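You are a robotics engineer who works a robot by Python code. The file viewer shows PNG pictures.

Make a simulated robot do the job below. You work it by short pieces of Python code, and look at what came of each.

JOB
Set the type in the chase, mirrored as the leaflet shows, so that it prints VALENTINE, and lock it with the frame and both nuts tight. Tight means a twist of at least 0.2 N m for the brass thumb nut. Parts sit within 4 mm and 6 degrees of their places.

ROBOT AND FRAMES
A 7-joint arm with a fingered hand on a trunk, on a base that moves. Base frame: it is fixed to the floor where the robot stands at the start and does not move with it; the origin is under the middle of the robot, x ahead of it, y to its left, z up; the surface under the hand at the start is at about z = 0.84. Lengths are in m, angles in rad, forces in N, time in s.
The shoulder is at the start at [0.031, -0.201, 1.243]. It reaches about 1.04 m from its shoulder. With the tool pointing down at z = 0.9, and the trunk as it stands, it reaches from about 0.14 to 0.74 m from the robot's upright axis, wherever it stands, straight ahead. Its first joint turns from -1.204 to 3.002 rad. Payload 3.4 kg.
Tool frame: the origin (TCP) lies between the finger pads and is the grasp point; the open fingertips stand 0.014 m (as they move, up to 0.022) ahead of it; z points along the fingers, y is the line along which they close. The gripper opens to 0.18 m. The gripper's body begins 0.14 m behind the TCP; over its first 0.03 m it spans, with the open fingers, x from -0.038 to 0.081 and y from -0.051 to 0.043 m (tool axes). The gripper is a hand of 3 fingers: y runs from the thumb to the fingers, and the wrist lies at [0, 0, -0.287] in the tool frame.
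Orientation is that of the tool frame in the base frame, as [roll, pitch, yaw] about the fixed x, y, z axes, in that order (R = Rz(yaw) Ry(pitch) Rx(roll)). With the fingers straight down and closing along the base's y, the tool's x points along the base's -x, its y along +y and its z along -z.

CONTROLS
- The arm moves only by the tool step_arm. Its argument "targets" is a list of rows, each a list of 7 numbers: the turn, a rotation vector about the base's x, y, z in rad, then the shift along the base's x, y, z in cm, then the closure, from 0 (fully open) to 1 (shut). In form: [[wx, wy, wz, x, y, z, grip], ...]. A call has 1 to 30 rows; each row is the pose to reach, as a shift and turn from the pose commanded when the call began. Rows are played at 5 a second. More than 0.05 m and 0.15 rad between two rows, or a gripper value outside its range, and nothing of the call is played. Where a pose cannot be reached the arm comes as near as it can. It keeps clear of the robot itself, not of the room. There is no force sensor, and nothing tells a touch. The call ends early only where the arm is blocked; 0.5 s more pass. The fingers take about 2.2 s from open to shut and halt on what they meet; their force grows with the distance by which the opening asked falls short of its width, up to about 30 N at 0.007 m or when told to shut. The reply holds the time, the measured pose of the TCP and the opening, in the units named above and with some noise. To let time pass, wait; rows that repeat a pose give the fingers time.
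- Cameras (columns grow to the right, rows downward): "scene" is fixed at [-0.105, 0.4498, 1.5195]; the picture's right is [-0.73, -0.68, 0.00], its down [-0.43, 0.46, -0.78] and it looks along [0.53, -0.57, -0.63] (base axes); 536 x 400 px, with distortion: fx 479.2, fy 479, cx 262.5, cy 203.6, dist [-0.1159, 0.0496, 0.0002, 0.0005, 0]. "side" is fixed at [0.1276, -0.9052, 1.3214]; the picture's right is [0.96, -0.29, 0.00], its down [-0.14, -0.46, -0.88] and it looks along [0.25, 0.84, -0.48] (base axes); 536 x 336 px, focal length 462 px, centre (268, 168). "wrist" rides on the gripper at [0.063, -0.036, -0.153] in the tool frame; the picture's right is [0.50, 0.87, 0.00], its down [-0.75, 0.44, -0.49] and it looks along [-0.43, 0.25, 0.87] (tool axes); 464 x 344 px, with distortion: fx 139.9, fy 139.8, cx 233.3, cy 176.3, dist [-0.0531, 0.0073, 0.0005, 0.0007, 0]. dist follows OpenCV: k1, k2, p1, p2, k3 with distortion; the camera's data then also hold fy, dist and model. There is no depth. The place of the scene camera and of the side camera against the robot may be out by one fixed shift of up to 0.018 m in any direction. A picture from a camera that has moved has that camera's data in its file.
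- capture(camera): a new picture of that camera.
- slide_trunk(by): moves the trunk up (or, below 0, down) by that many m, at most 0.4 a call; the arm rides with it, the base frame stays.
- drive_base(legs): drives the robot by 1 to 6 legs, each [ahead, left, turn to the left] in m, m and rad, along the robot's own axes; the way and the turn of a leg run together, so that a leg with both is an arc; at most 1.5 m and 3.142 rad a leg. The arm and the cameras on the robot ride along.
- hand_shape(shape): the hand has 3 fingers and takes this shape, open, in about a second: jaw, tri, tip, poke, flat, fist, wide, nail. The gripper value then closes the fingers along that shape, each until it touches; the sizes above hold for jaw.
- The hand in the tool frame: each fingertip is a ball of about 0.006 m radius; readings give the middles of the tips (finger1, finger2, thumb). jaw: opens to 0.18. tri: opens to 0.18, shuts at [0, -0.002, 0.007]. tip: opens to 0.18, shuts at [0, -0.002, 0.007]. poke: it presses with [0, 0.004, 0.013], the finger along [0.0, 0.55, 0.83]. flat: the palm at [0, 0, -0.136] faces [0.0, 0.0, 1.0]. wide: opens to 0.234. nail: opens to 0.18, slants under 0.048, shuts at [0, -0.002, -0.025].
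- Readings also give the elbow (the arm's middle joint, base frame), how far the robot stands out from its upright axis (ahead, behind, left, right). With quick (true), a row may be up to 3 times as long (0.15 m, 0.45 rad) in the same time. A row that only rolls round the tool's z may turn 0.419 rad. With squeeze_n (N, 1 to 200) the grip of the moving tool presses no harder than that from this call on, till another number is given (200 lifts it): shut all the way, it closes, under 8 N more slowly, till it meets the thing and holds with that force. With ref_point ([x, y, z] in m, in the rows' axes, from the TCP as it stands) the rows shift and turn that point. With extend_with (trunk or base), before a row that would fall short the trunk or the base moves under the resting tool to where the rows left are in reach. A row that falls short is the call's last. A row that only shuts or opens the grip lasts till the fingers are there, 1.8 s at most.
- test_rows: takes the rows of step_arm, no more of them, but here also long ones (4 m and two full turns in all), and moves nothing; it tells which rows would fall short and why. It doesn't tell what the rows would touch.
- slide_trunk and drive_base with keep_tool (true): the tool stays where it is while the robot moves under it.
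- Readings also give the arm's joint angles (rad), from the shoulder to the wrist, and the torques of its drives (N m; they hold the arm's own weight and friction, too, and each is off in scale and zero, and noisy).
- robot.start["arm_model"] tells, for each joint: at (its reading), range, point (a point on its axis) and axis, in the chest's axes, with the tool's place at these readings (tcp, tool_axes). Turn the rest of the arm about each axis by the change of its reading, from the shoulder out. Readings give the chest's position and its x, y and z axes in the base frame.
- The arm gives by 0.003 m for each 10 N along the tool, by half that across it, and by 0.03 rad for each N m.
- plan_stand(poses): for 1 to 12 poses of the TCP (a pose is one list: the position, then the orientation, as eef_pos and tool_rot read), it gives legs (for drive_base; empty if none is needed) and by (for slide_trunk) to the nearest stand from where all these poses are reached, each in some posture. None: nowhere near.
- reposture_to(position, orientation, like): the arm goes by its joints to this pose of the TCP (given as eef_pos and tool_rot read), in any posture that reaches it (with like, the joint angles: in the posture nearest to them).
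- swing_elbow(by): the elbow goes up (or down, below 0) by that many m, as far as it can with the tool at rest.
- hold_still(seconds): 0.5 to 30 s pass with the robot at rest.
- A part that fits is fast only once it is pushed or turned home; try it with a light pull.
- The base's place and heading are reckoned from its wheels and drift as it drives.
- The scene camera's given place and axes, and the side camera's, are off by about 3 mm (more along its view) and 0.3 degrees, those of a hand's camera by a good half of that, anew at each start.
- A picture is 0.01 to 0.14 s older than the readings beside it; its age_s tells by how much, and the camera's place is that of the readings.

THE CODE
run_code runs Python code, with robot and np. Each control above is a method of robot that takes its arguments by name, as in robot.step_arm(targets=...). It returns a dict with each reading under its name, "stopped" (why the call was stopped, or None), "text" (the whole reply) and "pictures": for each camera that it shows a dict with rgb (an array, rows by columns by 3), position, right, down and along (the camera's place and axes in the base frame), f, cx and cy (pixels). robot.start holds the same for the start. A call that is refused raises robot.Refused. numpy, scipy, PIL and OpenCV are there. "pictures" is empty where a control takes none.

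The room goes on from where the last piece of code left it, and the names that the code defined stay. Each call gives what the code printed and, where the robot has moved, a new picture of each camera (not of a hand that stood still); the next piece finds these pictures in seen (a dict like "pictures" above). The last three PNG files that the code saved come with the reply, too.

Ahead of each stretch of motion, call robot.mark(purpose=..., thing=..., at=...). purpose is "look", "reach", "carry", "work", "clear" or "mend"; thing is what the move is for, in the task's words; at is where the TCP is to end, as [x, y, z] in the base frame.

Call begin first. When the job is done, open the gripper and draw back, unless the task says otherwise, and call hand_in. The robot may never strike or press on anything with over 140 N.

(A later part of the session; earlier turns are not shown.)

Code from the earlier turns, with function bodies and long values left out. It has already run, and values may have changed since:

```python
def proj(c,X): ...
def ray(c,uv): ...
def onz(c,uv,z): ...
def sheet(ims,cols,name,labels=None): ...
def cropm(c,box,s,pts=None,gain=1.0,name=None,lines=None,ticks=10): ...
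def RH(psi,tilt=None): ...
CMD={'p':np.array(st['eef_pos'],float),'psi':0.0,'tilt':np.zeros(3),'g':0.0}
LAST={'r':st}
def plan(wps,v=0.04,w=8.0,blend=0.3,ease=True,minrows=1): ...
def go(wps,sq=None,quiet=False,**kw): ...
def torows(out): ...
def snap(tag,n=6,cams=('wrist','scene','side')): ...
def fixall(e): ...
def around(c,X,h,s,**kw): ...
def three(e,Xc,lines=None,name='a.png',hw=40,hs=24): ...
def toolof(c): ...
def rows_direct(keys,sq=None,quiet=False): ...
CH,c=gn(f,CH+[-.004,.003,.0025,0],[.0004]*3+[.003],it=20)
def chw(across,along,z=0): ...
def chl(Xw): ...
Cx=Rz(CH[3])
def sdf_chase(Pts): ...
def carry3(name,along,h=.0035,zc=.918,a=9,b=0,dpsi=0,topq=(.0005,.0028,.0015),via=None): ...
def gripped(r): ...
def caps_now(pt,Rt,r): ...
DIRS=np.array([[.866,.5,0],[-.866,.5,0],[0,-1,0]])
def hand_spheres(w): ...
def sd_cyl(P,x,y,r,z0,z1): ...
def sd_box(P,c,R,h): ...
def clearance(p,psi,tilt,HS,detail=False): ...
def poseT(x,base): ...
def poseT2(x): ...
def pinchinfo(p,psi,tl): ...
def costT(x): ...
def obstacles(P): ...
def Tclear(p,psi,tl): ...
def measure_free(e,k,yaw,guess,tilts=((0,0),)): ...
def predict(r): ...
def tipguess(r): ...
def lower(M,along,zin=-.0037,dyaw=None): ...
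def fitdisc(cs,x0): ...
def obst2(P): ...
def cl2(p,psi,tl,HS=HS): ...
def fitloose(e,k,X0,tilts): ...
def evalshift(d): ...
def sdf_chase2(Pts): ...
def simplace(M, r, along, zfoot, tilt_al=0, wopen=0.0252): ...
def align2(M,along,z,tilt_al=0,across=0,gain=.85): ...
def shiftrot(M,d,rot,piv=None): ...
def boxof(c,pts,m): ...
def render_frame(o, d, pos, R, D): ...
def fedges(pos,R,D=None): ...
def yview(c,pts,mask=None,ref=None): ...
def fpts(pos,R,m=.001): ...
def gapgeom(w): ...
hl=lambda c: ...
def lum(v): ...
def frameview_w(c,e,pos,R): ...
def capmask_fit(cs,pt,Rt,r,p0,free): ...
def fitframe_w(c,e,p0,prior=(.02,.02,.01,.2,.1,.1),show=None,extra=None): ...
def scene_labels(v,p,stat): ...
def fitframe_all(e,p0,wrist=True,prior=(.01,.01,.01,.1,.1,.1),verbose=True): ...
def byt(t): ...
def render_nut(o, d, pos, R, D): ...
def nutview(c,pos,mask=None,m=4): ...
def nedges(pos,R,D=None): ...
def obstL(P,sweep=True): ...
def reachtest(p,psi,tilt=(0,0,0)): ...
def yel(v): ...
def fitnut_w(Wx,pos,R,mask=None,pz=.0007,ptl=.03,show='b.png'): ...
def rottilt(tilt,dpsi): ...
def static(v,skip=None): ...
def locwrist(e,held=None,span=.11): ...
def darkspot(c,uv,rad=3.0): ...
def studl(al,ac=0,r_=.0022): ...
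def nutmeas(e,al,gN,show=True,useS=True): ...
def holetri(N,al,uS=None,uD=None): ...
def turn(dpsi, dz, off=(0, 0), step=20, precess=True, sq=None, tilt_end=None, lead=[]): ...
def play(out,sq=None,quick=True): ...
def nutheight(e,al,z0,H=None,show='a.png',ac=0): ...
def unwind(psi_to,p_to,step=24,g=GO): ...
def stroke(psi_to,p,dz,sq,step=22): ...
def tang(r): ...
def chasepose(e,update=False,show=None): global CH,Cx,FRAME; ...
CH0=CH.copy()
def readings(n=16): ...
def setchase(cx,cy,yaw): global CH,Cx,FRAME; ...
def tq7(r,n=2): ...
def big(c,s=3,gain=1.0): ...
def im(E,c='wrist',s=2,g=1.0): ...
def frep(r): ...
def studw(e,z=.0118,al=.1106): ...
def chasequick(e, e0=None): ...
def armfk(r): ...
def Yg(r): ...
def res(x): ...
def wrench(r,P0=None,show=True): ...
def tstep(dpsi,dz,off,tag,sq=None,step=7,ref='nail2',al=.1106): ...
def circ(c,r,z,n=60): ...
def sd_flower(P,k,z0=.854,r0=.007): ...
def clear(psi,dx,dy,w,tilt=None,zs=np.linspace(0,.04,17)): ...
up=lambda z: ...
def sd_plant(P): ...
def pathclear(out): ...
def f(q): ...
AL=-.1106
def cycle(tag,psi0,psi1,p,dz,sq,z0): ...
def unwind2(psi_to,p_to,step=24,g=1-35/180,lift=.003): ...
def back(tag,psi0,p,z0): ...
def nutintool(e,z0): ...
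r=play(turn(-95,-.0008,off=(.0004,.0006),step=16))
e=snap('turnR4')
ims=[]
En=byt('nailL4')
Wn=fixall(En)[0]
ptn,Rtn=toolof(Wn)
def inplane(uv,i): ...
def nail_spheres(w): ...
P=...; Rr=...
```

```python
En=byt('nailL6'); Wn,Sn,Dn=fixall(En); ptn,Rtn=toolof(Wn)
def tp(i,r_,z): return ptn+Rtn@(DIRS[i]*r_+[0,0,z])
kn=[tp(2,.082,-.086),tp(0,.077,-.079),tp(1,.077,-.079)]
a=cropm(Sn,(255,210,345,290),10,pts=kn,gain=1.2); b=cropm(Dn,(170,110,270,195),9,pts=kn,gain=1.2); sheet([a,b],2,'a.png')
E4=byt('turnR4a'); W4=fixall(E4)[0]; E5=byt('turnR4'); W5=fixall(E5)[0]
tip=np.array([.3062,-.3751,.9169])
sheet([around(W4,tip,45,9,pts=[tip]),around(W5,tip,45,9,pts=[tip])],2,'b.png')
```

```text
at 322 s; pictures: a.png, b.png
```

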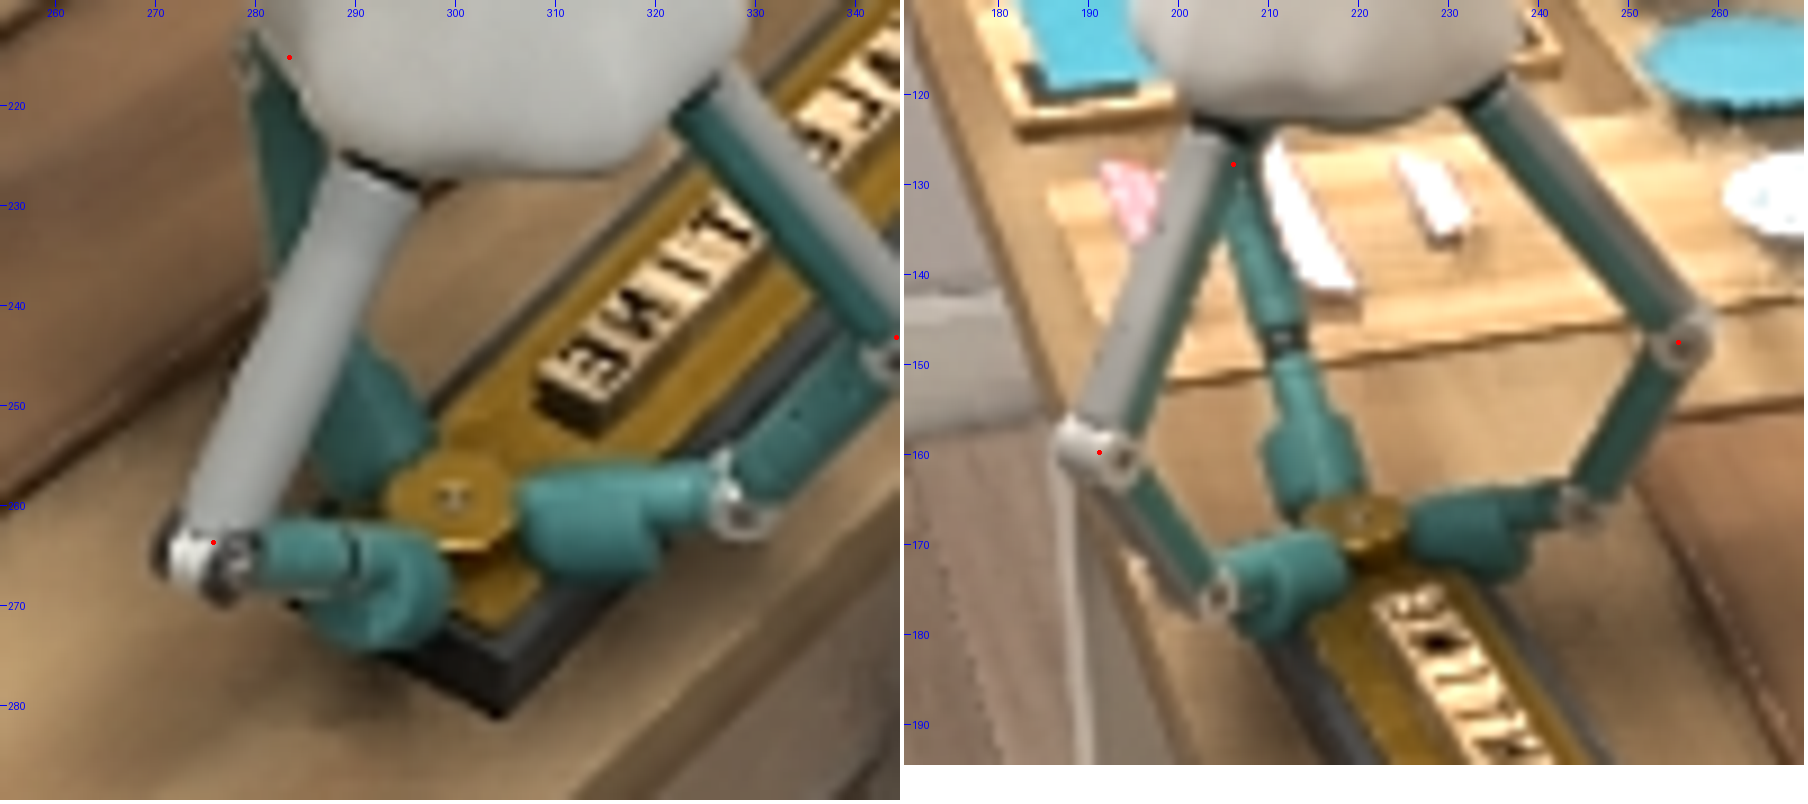

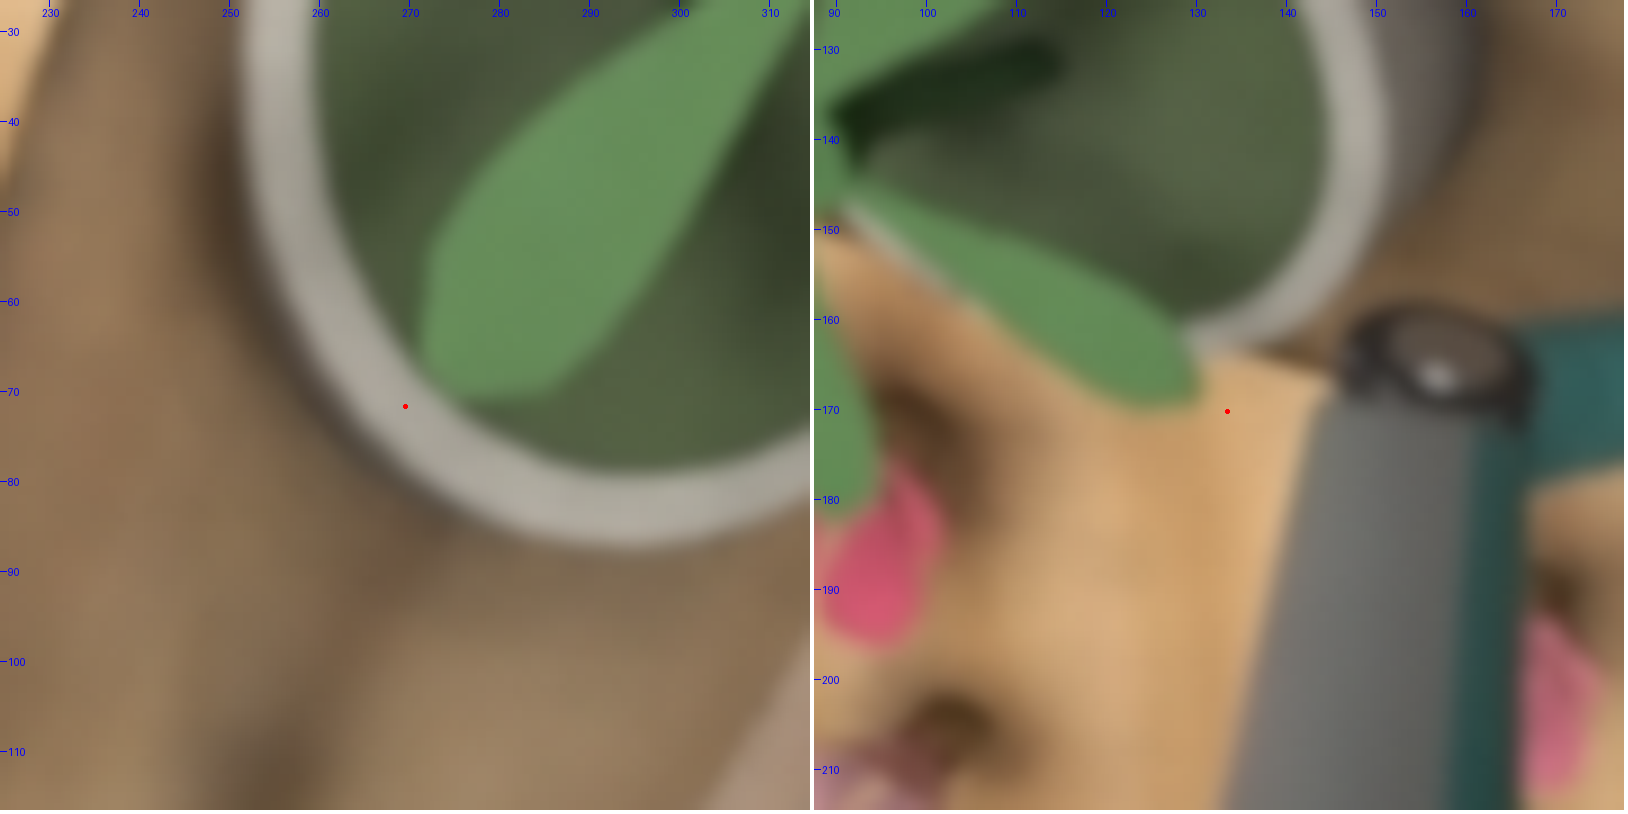

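```python
p0=CMD['p'].copy(); pu=chw(.001,AL+.028,.05)
robot.mark(purpose='reach',thing='second brass thumb nut, to tighten it',at=[float(x) for x in chw(0,AL,-.015)])
r=rows_direct([dict(p=p0+[0,0,.0012],g=1-35/180),dict(p=p0+[0,0,.006],psi=-6),dict(p=p0+[0,.002,.014],psi=2),dict(p=p0+(pu-p0)*[.35,.35,.7],psi=10),dict(p=p0+(pu-p0)*[.65,.65,.88],psi=18),dict(p=p0+(pu-p0)*[.9,.9,.97],psi=26),dict(p=pu,psi=33)]); frep(r)
r=robot.hand_shape(shape='nail'); LAST['r']=r; CMD['g']=0.; frep(r)
e=snap('nailR0'); chasepose(e,update=True); print('right',nutheight(e,AL,.0118,show='b.png'),'left',nutheight(e,.1106,.0118,show=None))
three(e,chw(0,AL,.012),hw=28,hs=14)
```

```text
t 324.3 stopped None pos [0.2875, -0.2532, 0.9066] err mm [-1.4 -0.3  0.4] rot err deg [ 0.19 -0.01  0.21] w 0.0355 q [1.262, 1.36, -1.374, 2.409, -1.723, 1.532, 2.039]
   w 0.0355 rad [24.2, 23.2, 24.6] tang [0.8, -0.2, 0.2] z [6.2 7.2 8.5] tq [8.64, 5.84, 6.88, 1.61, 0.72, 0.02, -0.16]
   w 0.1798 rad [96.1, 95.8, 96.8] tang [-0.3, -0.3, 0.4] z [8.5 8.6 8.6] tq [9.3, 6.13, 6.44, 1.55, 0.58, -0.02, -0.07]
chase: left stud [ 0.  -0.1] right stud [ 0.  -0.1] yaw 0.01 17.1
right (array([11.82,  0.56, -0.01]), np.float64(1.401)) left (array([11.4 ,  0.05,  0.32]), np.float64(3.333))
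at 325 s; pictures: scene, wrist, side, b.png, a.png
```

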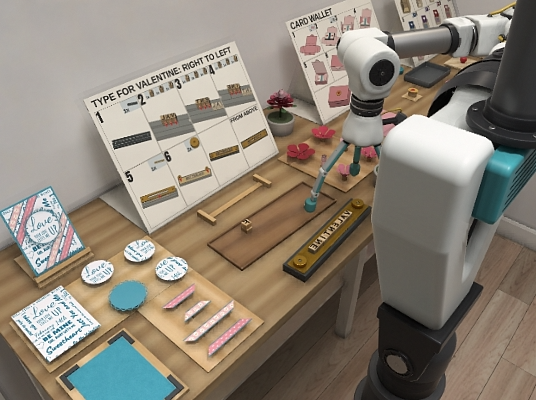

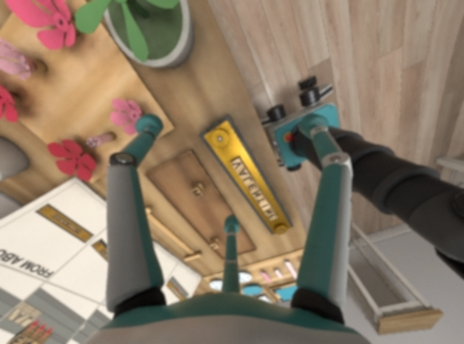

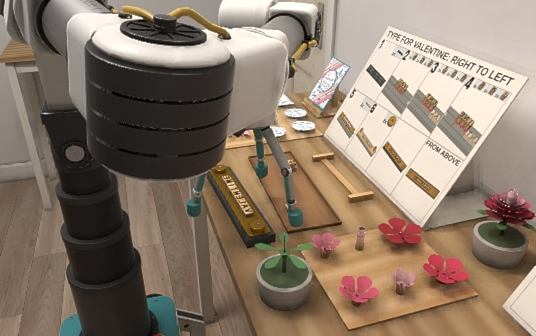

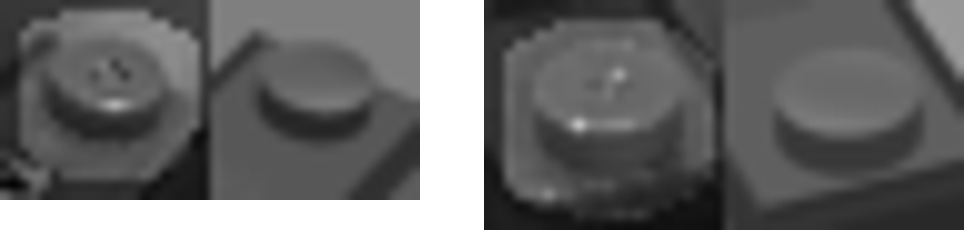

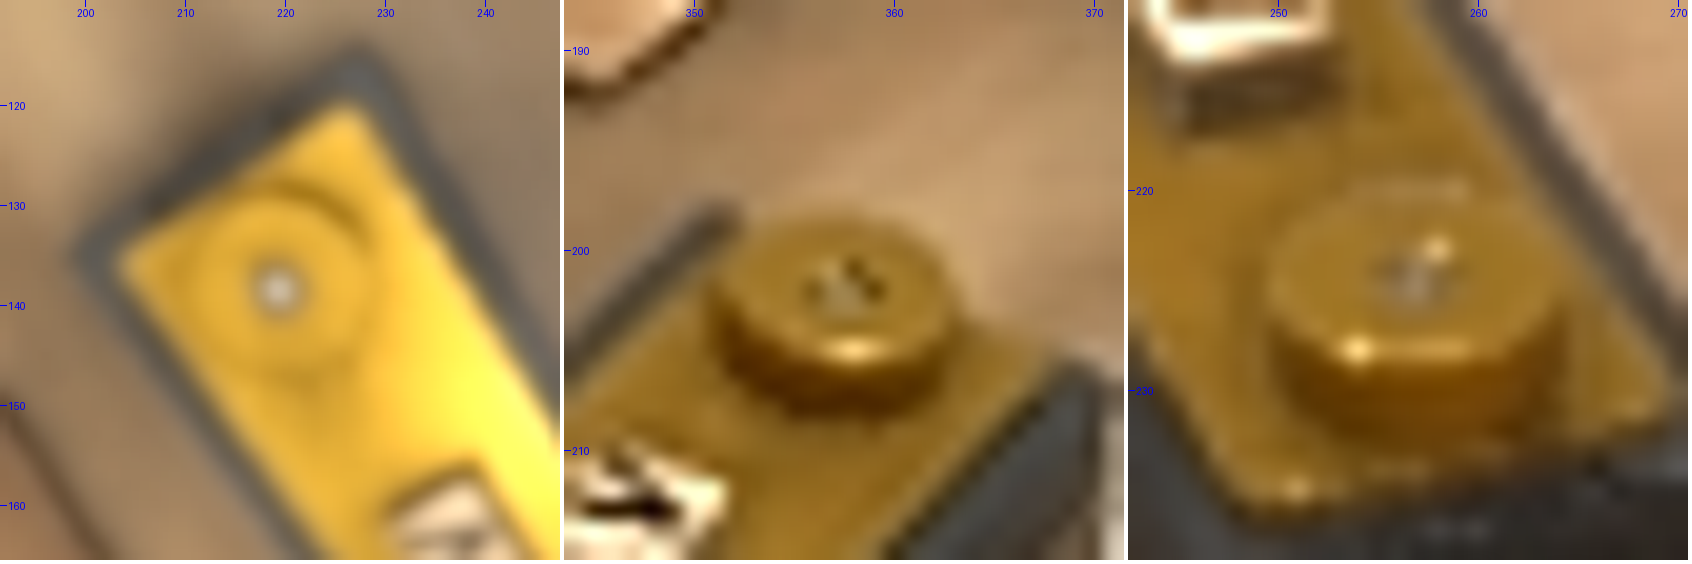

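```python
pR=chw(.0012,-.1122,-.0118)
wps=[dict(p=chw(.0012,-.098,.049),g=.6),dict(p=pR+[0,0,.055],g=1-32/180),dict(p=pR+[0,0,.045],v=.012),dict(p=pR+[0,0,.012],v=.022),dict(p=pR,v=.006)]
out=plan(wps,v=.03); print(len(out),robot.test_rows(targets=torows(out))['text'][:60])
r=go(wps,v=.03); frep(r); wrench(r)
e=snap('nailR1'); Wx,Sx,Dx=fixall(e); pt,Rt=toolof(Wx); print('tool',(chl(pt)*1e3).round(1))
three(e,chw(0,AL,.010),hw=46,hs=28)
def brightspot(c,uv,rad=2.6):
    im=np.asarray(c['rgb'],np.float32); a_=im[...,2]/(im[...,0]+1); uv=np.array(uv,float)
    for it in range(6):
        yy,xx=np.mgrid[int(uv[1])-7:int(uv[1])+9,int(uv[0])-7:int(uv[0])+9]; a=a_[yy,xx]; rr=np.hypot(xx-uv[0],yy-uv[1])
        bg=np.median(a[(rr>4)&(rr<6)]); w=np.clip(a-bg-.03,0,None)*(rr<4); uv=np.array([(w*xx).sum(),(w*yy).sum()])/w.sum()
    return uv
def studtool(e,al,z=.0117):
    W_=fixall(e)[0]; pt_,Rt_=toolof(W_); uv=brightspot(W_,proj(W_,chw(0,al,z))); P=onz(W_,uv,CH[2]+z); print('   stud px',uv.round(1),'from tool axis: chase axes',(Cx.T@(P-pt_)*1e3).round(1),'tool axes',(Rt_.T@(P-pt_)*1e3).round(1)); return P-pt_
studtool(e,AL); studtool(byt('nailL3'),.1106-.0011); studtool(byt('nailL4'),.1106-.0011)
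```

```text
15 every row is in reach
fingertips at the last pose, as now be
t 329.0 stopped None pos [0.2896, -0.2818, 0.847] err mm [-2.   0.6  2.6] rot err deg [ 0.05  0.1  -0.08] w 0.0319 q [1.136, 1.421, -1.436, 2.335, -1.854, 1.386, 1.932]
   w 0.0319 rad [21.4, 21.9, 23.5] tang [0.2, -0.4, -0.4] z [-25.6 -23.8 -24.9] tq [7.86, 8.27, 6.2, 2.27, 0.53, -0.1, -0.18]
   F base [ 0.2  0.1 -0.9] F tool [-0.2 -0.1  0.9] cw twist -0.076 +- [0.35 0.41 0.99 0.05]
tool [  -0.1 -111.4  -12. ]
   stud px [230.2 175.9] from tool axis: chase axes [ 0.1 -1.4 23.7] tool axes [  0.5  -1.3 -23.7]
   stud px [230.7 177.9] from tool axis: chase axes [-0.   0.4 26.6] tool axes [  0.1  -0.4 -26.6]
   stud px [231.  179.5] from tool axis: chase axes [-0.3 -0.8 28. ] tool axes [ -0.7   0.5 -28. ]
at 329 s; pictures: scene, wrist, side, a.png
```

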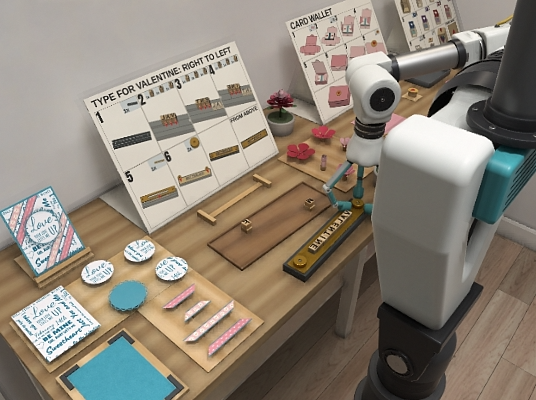

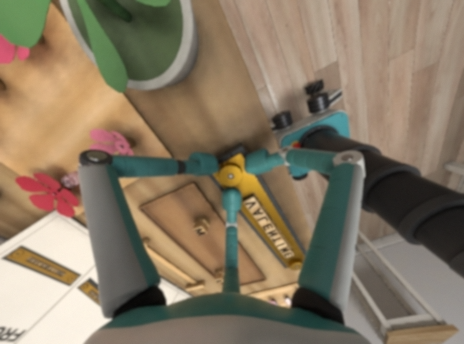

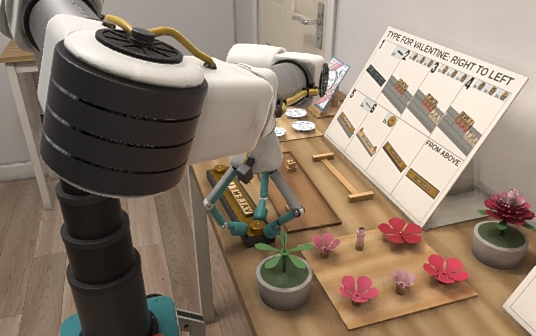

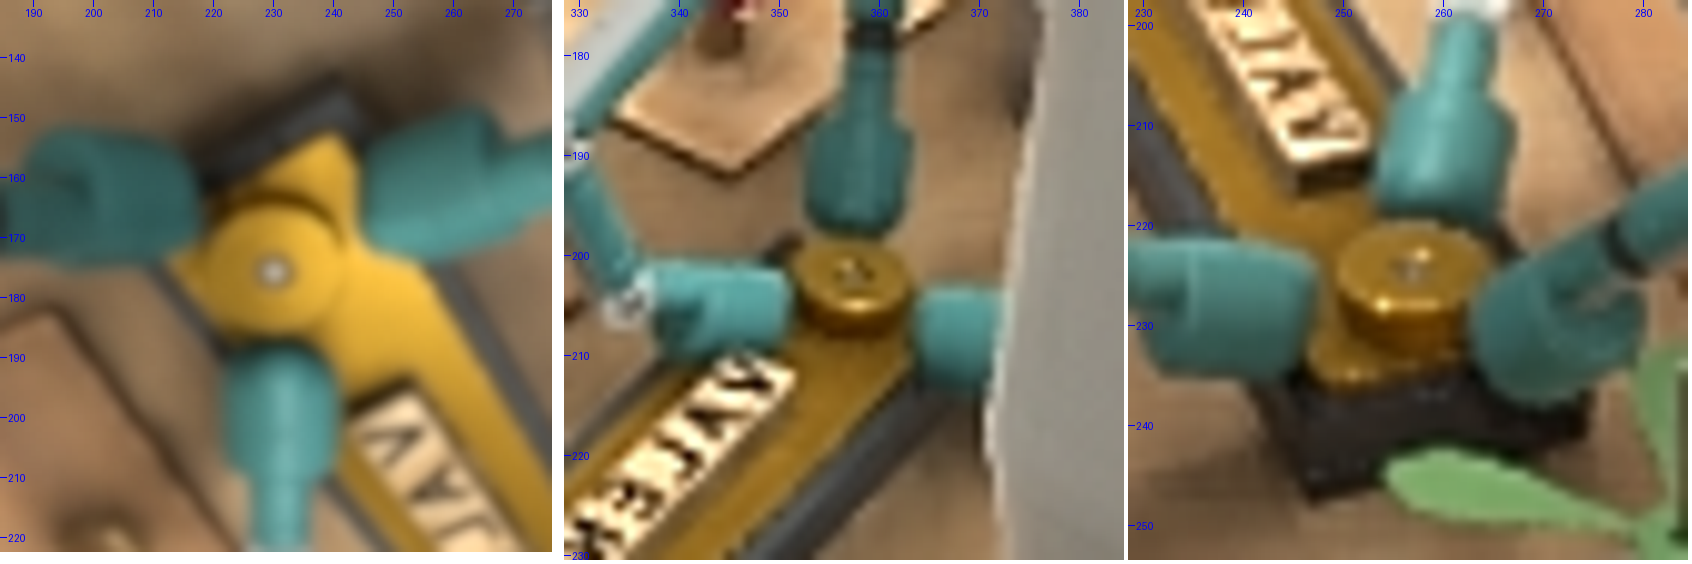

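```python
pR=chw(.0013,-.1130,-.0166)
robot.mark(purpose='work',thing='second brass thumb nut',at=[float(x) for x in pR])
r=rows_direct([dict(p=pR+[0,0,.002]),dict(p=pR),dict(p=pR),dict(g=.95),dict(g=.95)],sq=24); frep(r); wrench(r)
e=snap('nailR2'); Wx,Sx,Dx=fixall(e); pt,Rt=toolof(Wx); print('tool',(chl(pt)*1e3).round(1)); studtool(e,AL)
three(e,chw(0,AL,.010),hw=46,hs=28)
```

```text
t 330.7 stopped None pos [0.2898, -0.2836, 0.8415] err mm [-1.9 -0.4  1.9] rot err deg [ 0.09  0.13 -0.31] w 0.0249 q [1.127, 1.424, -1.44, 2.33, -1.862, 1.374, 1.932]
   w 0.0249 rad [15.1, 17.0, 17.4] tang [0.6, -0.4, 0.6] z [-26.9 -27.1 -25.6] tq [8.4, 6.12, 6.32, 3.26, 1.01, -0.2, -0.16]
   F base [-0.5  1.8  0.6] F tool [-0.5  1.7 -0.6] cw twist -0.072 +- [0.35 0.41 0.99 0.05]
tool [  -0.2 -112.7  -14.6]
   stud px [230.6 179.5] from tool axis: chase axes [ 1.3  1.3 26.3] tool axes [ -1.8   0.6 -26.3]
at 331 s; pictures: scene, wrist, side, a.png
```

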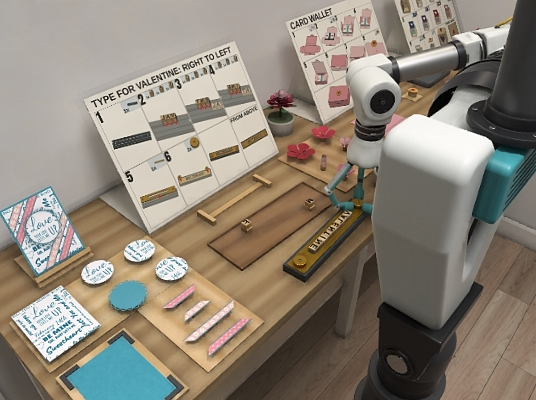

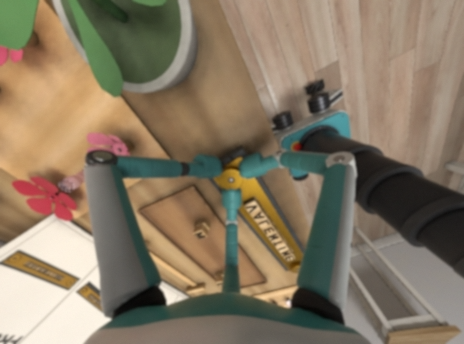

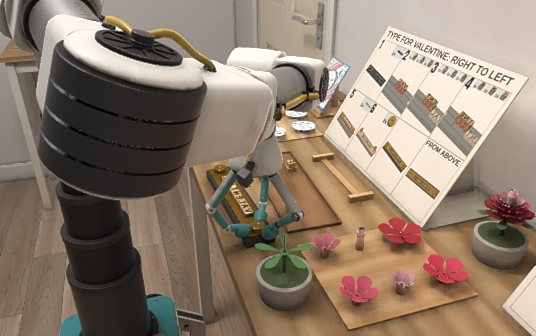

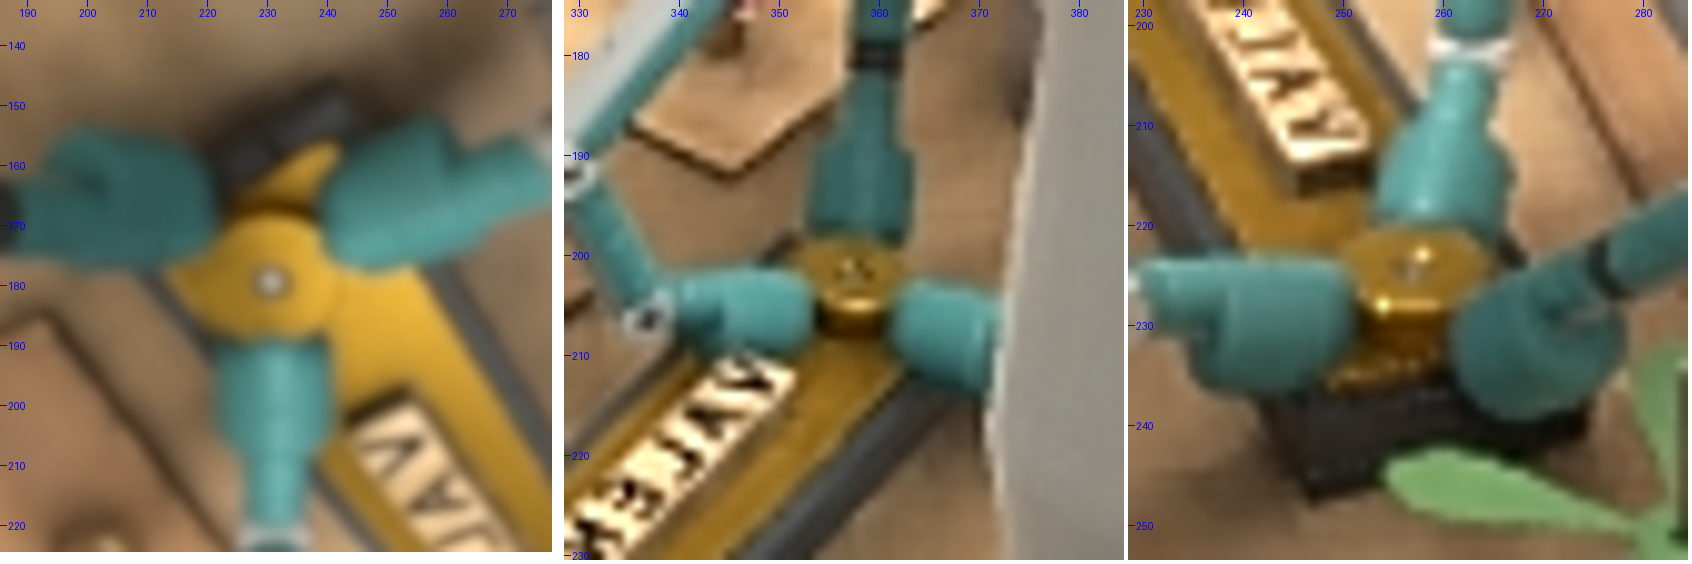

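```python
def tstepR(dpsi,dz,off,tag,sq=None,step=7):
    r=play(turn(dpsi,dz,off=off,step=step),sq=sq,quick=False); frep(r); wrench(r)
    e=snap(tag); Wx,Sx,Dx=fixall(e); pt,Rt=toolof(Wx); print('   tool',(chl(pt)*1e3).round(1),'psi',CMD['psi']); studtool(e,AL); chasepose(e)
    three(e,chw(0,AL,.010),hw=46,hs=28); return e
e=tstepR(-16,-.002,(-.0005,-.006),'nailR3')
```

```text
t 332.1 stopped None pos [0.2924, -0.2831, 0.8407] err mm [-0.8 -0.7  3.1] rot err deg [-0.06 -0.32  0.11] w 0.0183 q [1.11, 1.417, -1.422, 2.332, -1.874, 1.379, 2.211]
   w 0.0183 rad [9.7, 14.6, 8.1] tang [-4.9, -2.7, -0.6] z [-28.6 -27.9 -33.7] tq [7.19, 5.75, 4.74, 3.81, 1.28, -0.67, -0.11]
   F base [-1.2  4.4 -4.1] F tool [-0.1  4.5  4.1] cw twist -0.020 +- [0.35 0.42 0.99 0.05]
   tool [   1.1 -112.5  -16.7] psi 17.0
   stud px [224.5 177.4] from tool axis: chase axes [ 2.9 -6.1 28.4] tool axes [ -1.6  -6.7 -28.4]
chase: left stud [-0.2  1.9] right stud [2.  1.9] yaw 0.57 16.5
at 332 s; pictures: scene, wrist, side, a.png
```

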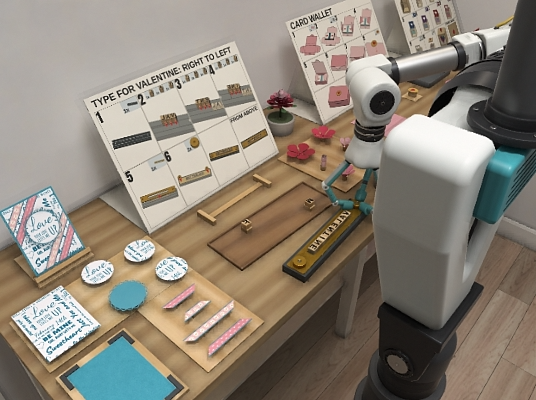

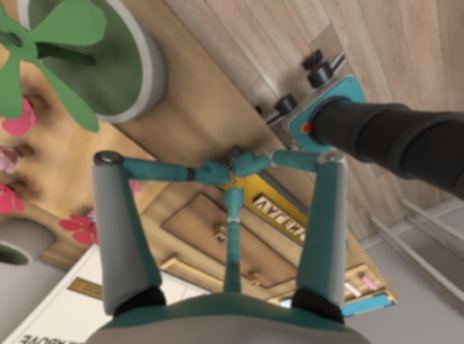

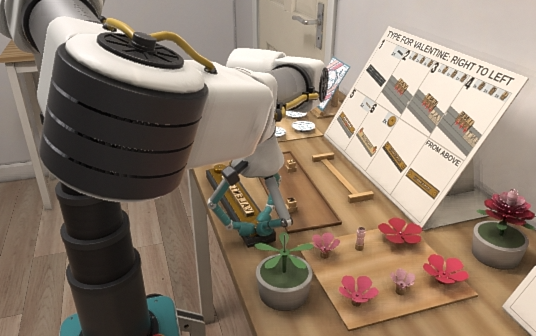

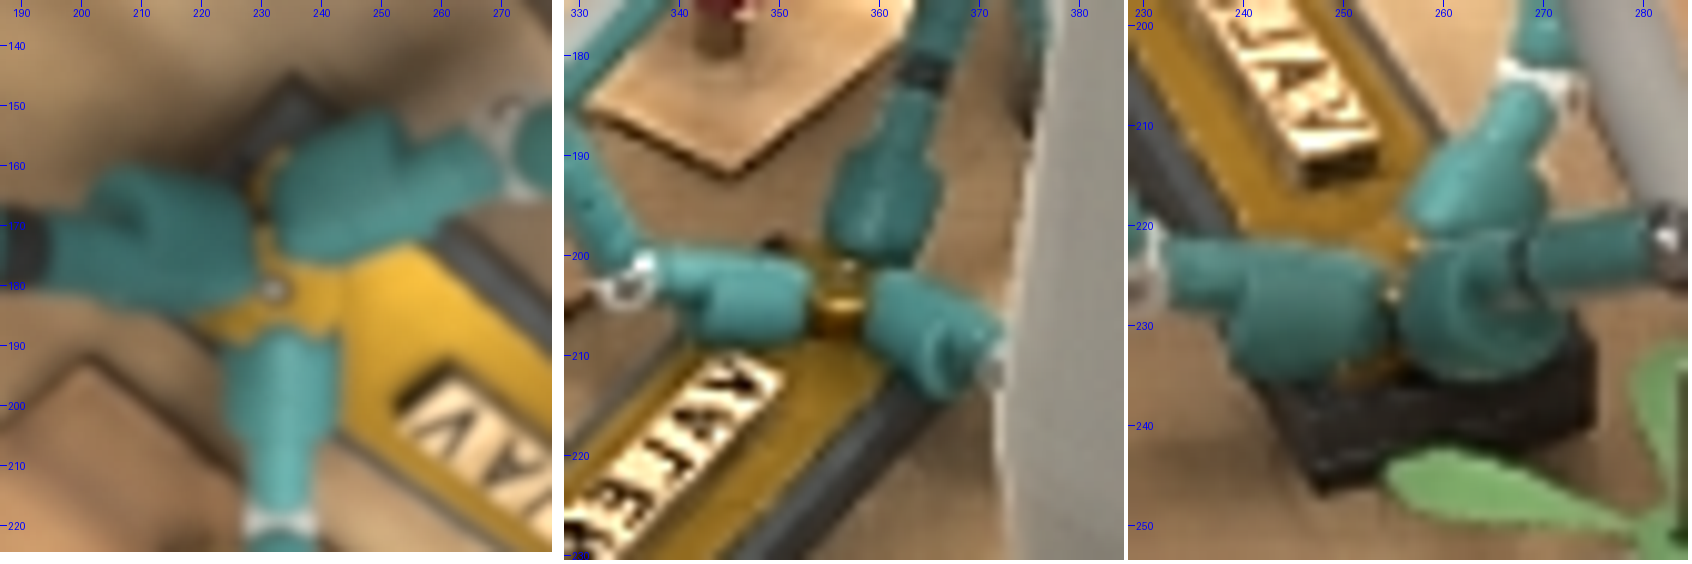

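```python
chasepose(e,update=True)
p0=CMD['p'].copy(); pR=chw(.0016,-.1118,-.0166)
robot.mark(purpose='mend',thing='second brass thumb nut',at=[float(x) for x in pR])
r=rows_direct([dict(p=p0+[0,0,.006],g=1-19/180),dict(p=p0+[0,0,.013]),dict(p=p0+[0,0,.014],g=1-32/180,psi=20),dict(p=pR+[0,0,.012],psi=27),dict(p=pR+[0,0,.009],psi=33),dict(p=pR+[0,0,.005])],sq=5); frep(r); wrench(r)
e=snap('nailR4'); chasepose(e,update=True); Wx,Sx,Dx=fixall(e); pt,Rt=toolof(Wx); print('tool',(chl(pt)*1e3).round(1)); studtool(e,AL); print(nutheight(e,AL,.0118,show=None))
three(e,chw(0,AL,.010),hw=46,hs=28)
```

```text
chase: left stud [-0.2  1.9] right stud [2.  1.9] yaw 0.57 16.5
t 333.9 stopped None pos [0.2905, -0.279, 0.8443] err mm [-3.3  0.9 -0.3] rot err deg [-0.07  0.16 -0.08] w 0.0327 q [1.11, 1.407, -1.407, 2.332, -1.855, 1.398, 1.939]
   w 0.0327 rad [23.1, 23.1, 22.3] tang [-0.2, -0.0, 0.6] z [-25.3 -24.8 -25.4] tq [8.65, 7.98, 5.94, 2.45, 0.33, 0.2, -0.12]
   F base [ 0.2 -0.9 -0.9] F tool [ 0.3 -0.8  0.9] cw twist -0.036 +- [0.35 0.41 0.99 0.05]
chase: left stud [0.9 3.7] right stud [7.5 3.8] yaw 1.71 19.1
tool [  -7.8 -112.9  -11.4]
   stud px [225.4 181.6] from tool axis: chase axes [ 8.8  1.9 23.1] tool axes [ -8.6  -2.2 -23.1]
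(array([11.3 ,  0.77,  0.26]), np.float64(1.237))
at 334 s; pictures: scene, wrist, side, a.png
```

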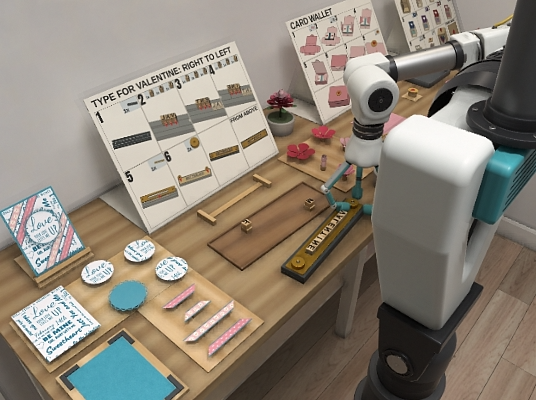

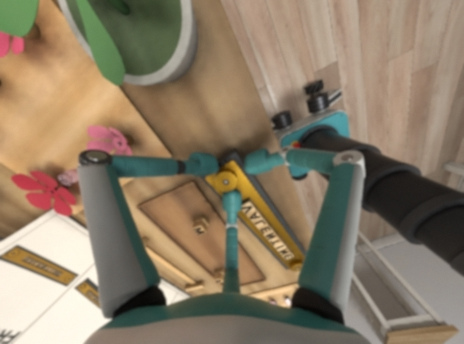

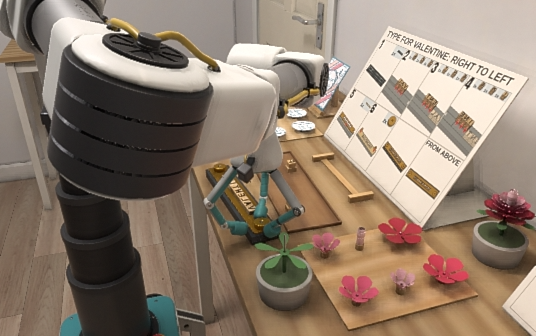

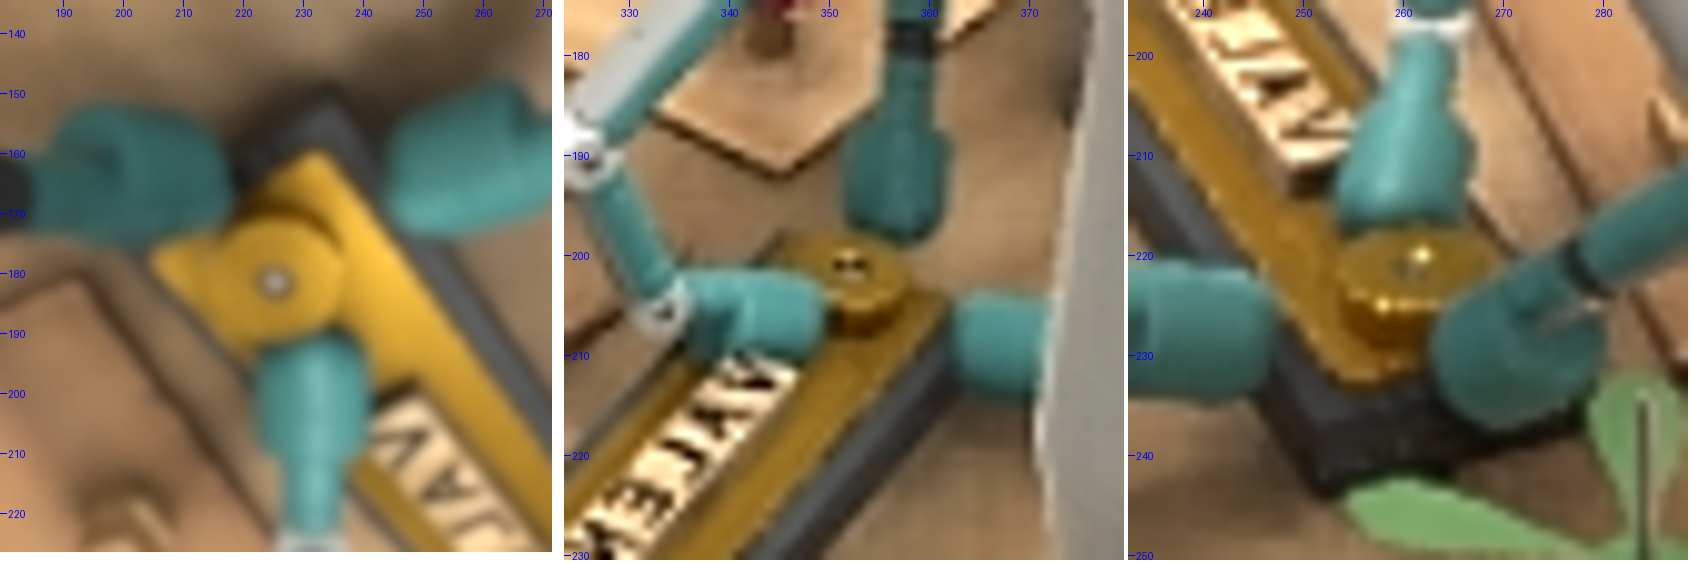

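```python
print('chase',CH,'from start',((CH[:2]-CH0[:2])*1e3).round(1),np.degrees(CH[3]-CH0[3]).round(1))
d=studtool(e,AL); cen=CMD['p']+np.r_[d[:2],0]; print((chl(cen)*1e3).round(1))
cen=(cen+chw(.0022,-.1120,0))/2; cen[2]=CH[2]; PS=np.degrees(CH[3])+27
r=rows_direct([dict(p=(CMD['p']+cen)/2*[1,1,0]+[0,0,CH[2]-.009]),dict(p=cen+[0,0,-.009],psi=PS),dict(p=cen+[0,0,-.012]),dict(p=cen+[0,0,-.015]),dict(p=cen+[0,0,-.018])]); frep(r); wrench(r)
e=snap('nailR5'); chasepose(e); Wx,Sx,Dx=fixall(e); pt,Rt=toolof(Wx); print('tool',(chl(pt)*1e3).round(1)); studtool(e,AL)
three(e,chw(0,AL,.010),hw=46,hs=28)
```

```text
chase [ 0.2856 -0.1646  0.8562  0.1237] from start [13.4  4.3] -1.2
   stud px [225.4 181.6] from tool axis: chase axes [ 8.8  1.9 23.1] tool axes [ -8.6  -2.2 -23.1]
[   2.7 -113.6  -11.6]
t 335.4 stopped None pos [0.2992, -0.2753, 0.8415] err mm [-2.7  1.   3.3] rot err deg [ 0.15  0.24 -0.13] w 0.033 q [1.107, 1.381, -1.403, 2.307, -1.857, 1.401, 1.922]
   w 0.033 rad [21.8, 21.8, 22.3] tang [-0.4, -0.8, 0.6] z [-26.3 -25.7 -25.4] tq [8.53, 7.21, 5.5, 1.8, 0.07, -0.05, -0.13]
   F base [ 1.  -0.2 -4.5] F tool [-0.7 -0.7  4.5] cw twist -0.041 +- [0.35 0.41 0.97 0.05]
chase: left stud [-0.1 -0. ] right stud [ 0.4 -0. ] yaw 0.14 18.9
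tool [   1.  -110.5  -15.3]
   stud px [230.1 177.9] from tool axis: chase axes [ 0.6 -1.  27. ] tool axes [  0.   -1.1 -27. ]
at 335 s; pictures: scene, wrist, side, a.png
```

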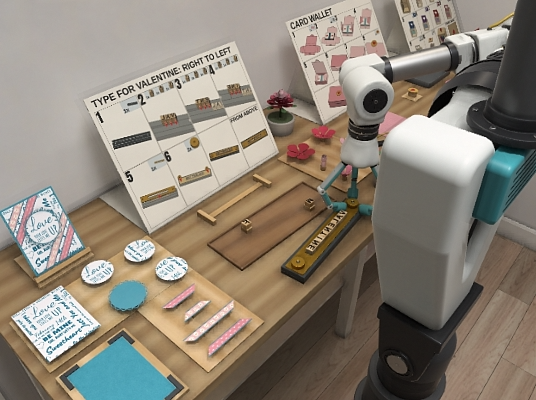

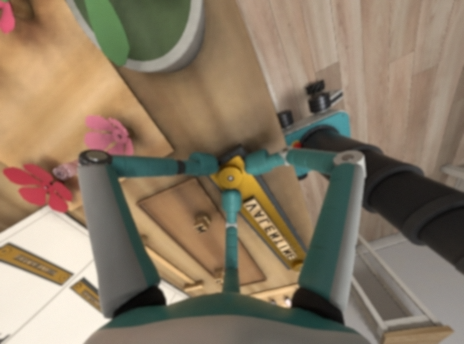

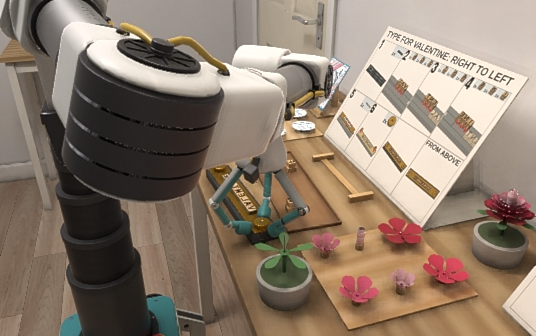

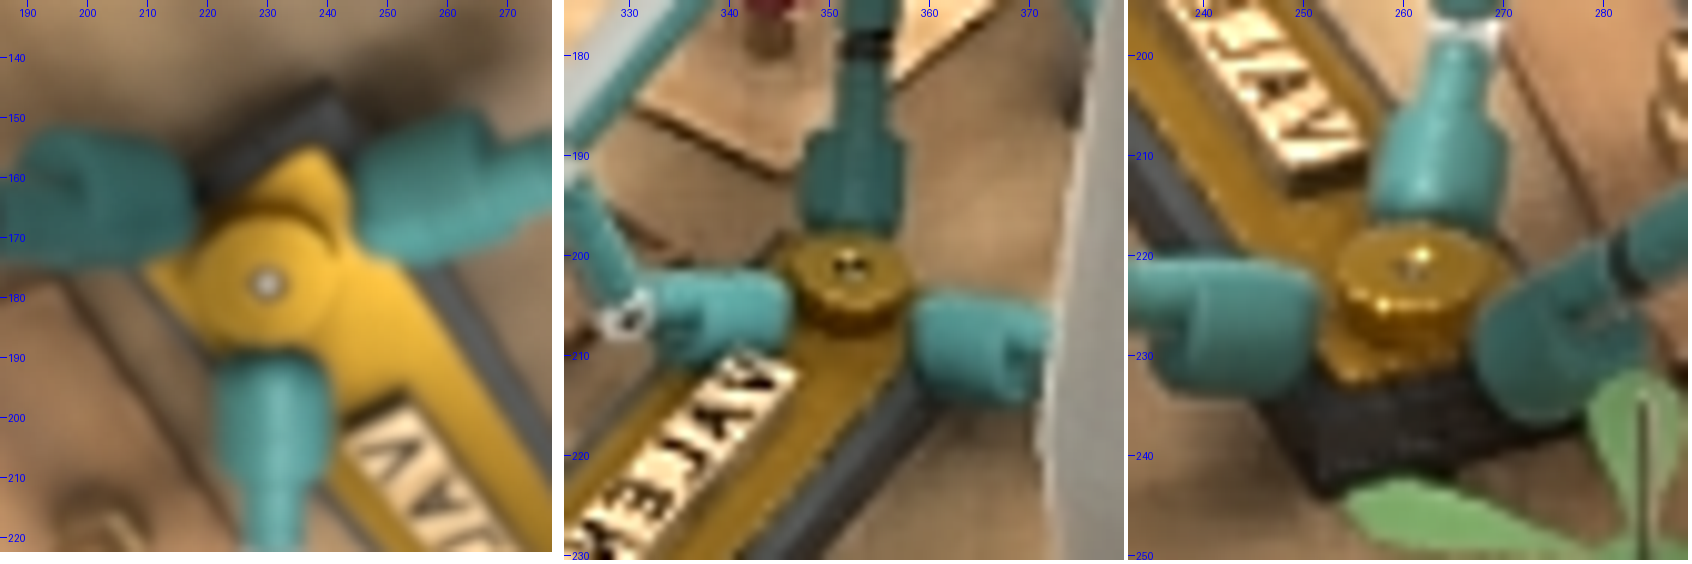

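```python
robot.mark(purpose='work',thing='second brass thumb nut',at=[float(x) for x in CMD['p']])
r=rows_direct([dict(p=CMD['p']+Cx@[.0003,-.0005,-.0008],g=.95),dict(g=.95)],sq=14); frep(r); wrench(r)
e=snap('nailR6'); chasepose(e); Wx,Sx,Dx=fixall(e); pt,Rt=toolof(Wx); print('tool',(chl(pt)*1e3).round(1)); studtool(e,AL)
three(e,chw(0,AL,.010),hw=46,hs=28)
sheet([cropm(fixall(byt(t))[0],(205,150,257,202),10,gain=1.2) for t in['nailL4','nailR2','nailR6']],3,'b.png',labels=['L4','R2','R6'])
```

```text
t 336.3 stopped None pos [0.2989, -0.277, 0.8402] err mm [-3.4 -0.3  2.8] rot err deg [-0.01  0.27 -0.13] w 0.0257 q [1.105, 1.382, -1.405, 2.306, -1.861, 1.398, 1.92]
   w 0.0257 rad [16.2, 16.1, 18.5] tang [0.7, -0.7, 0.1] z [-27.  -26.7 -25.4] tq [8.54, 7.23, 6.0, 2.57, 0.5, -0.2, -0.15]
   F base [ 0.4  0.8 -2.2] F tool [-0.8  0.5  2.2] cw twist -0.060 +- [0.35 0.41 0.97 0.05]
chase: left stud [-0.1 -0. ] right stud [ 0.3 -0. ] yaw 0.09 18.5
tool [   0.9 -112.3  -16.2]
   stud px [231.3 179.2] from tool axis: chase axes [-0.   0.7 27.9] tool axes [ -0.3   0.6 -27.9]
at 336 s; pictures: scene, wrist, side, a.png, b.png
```

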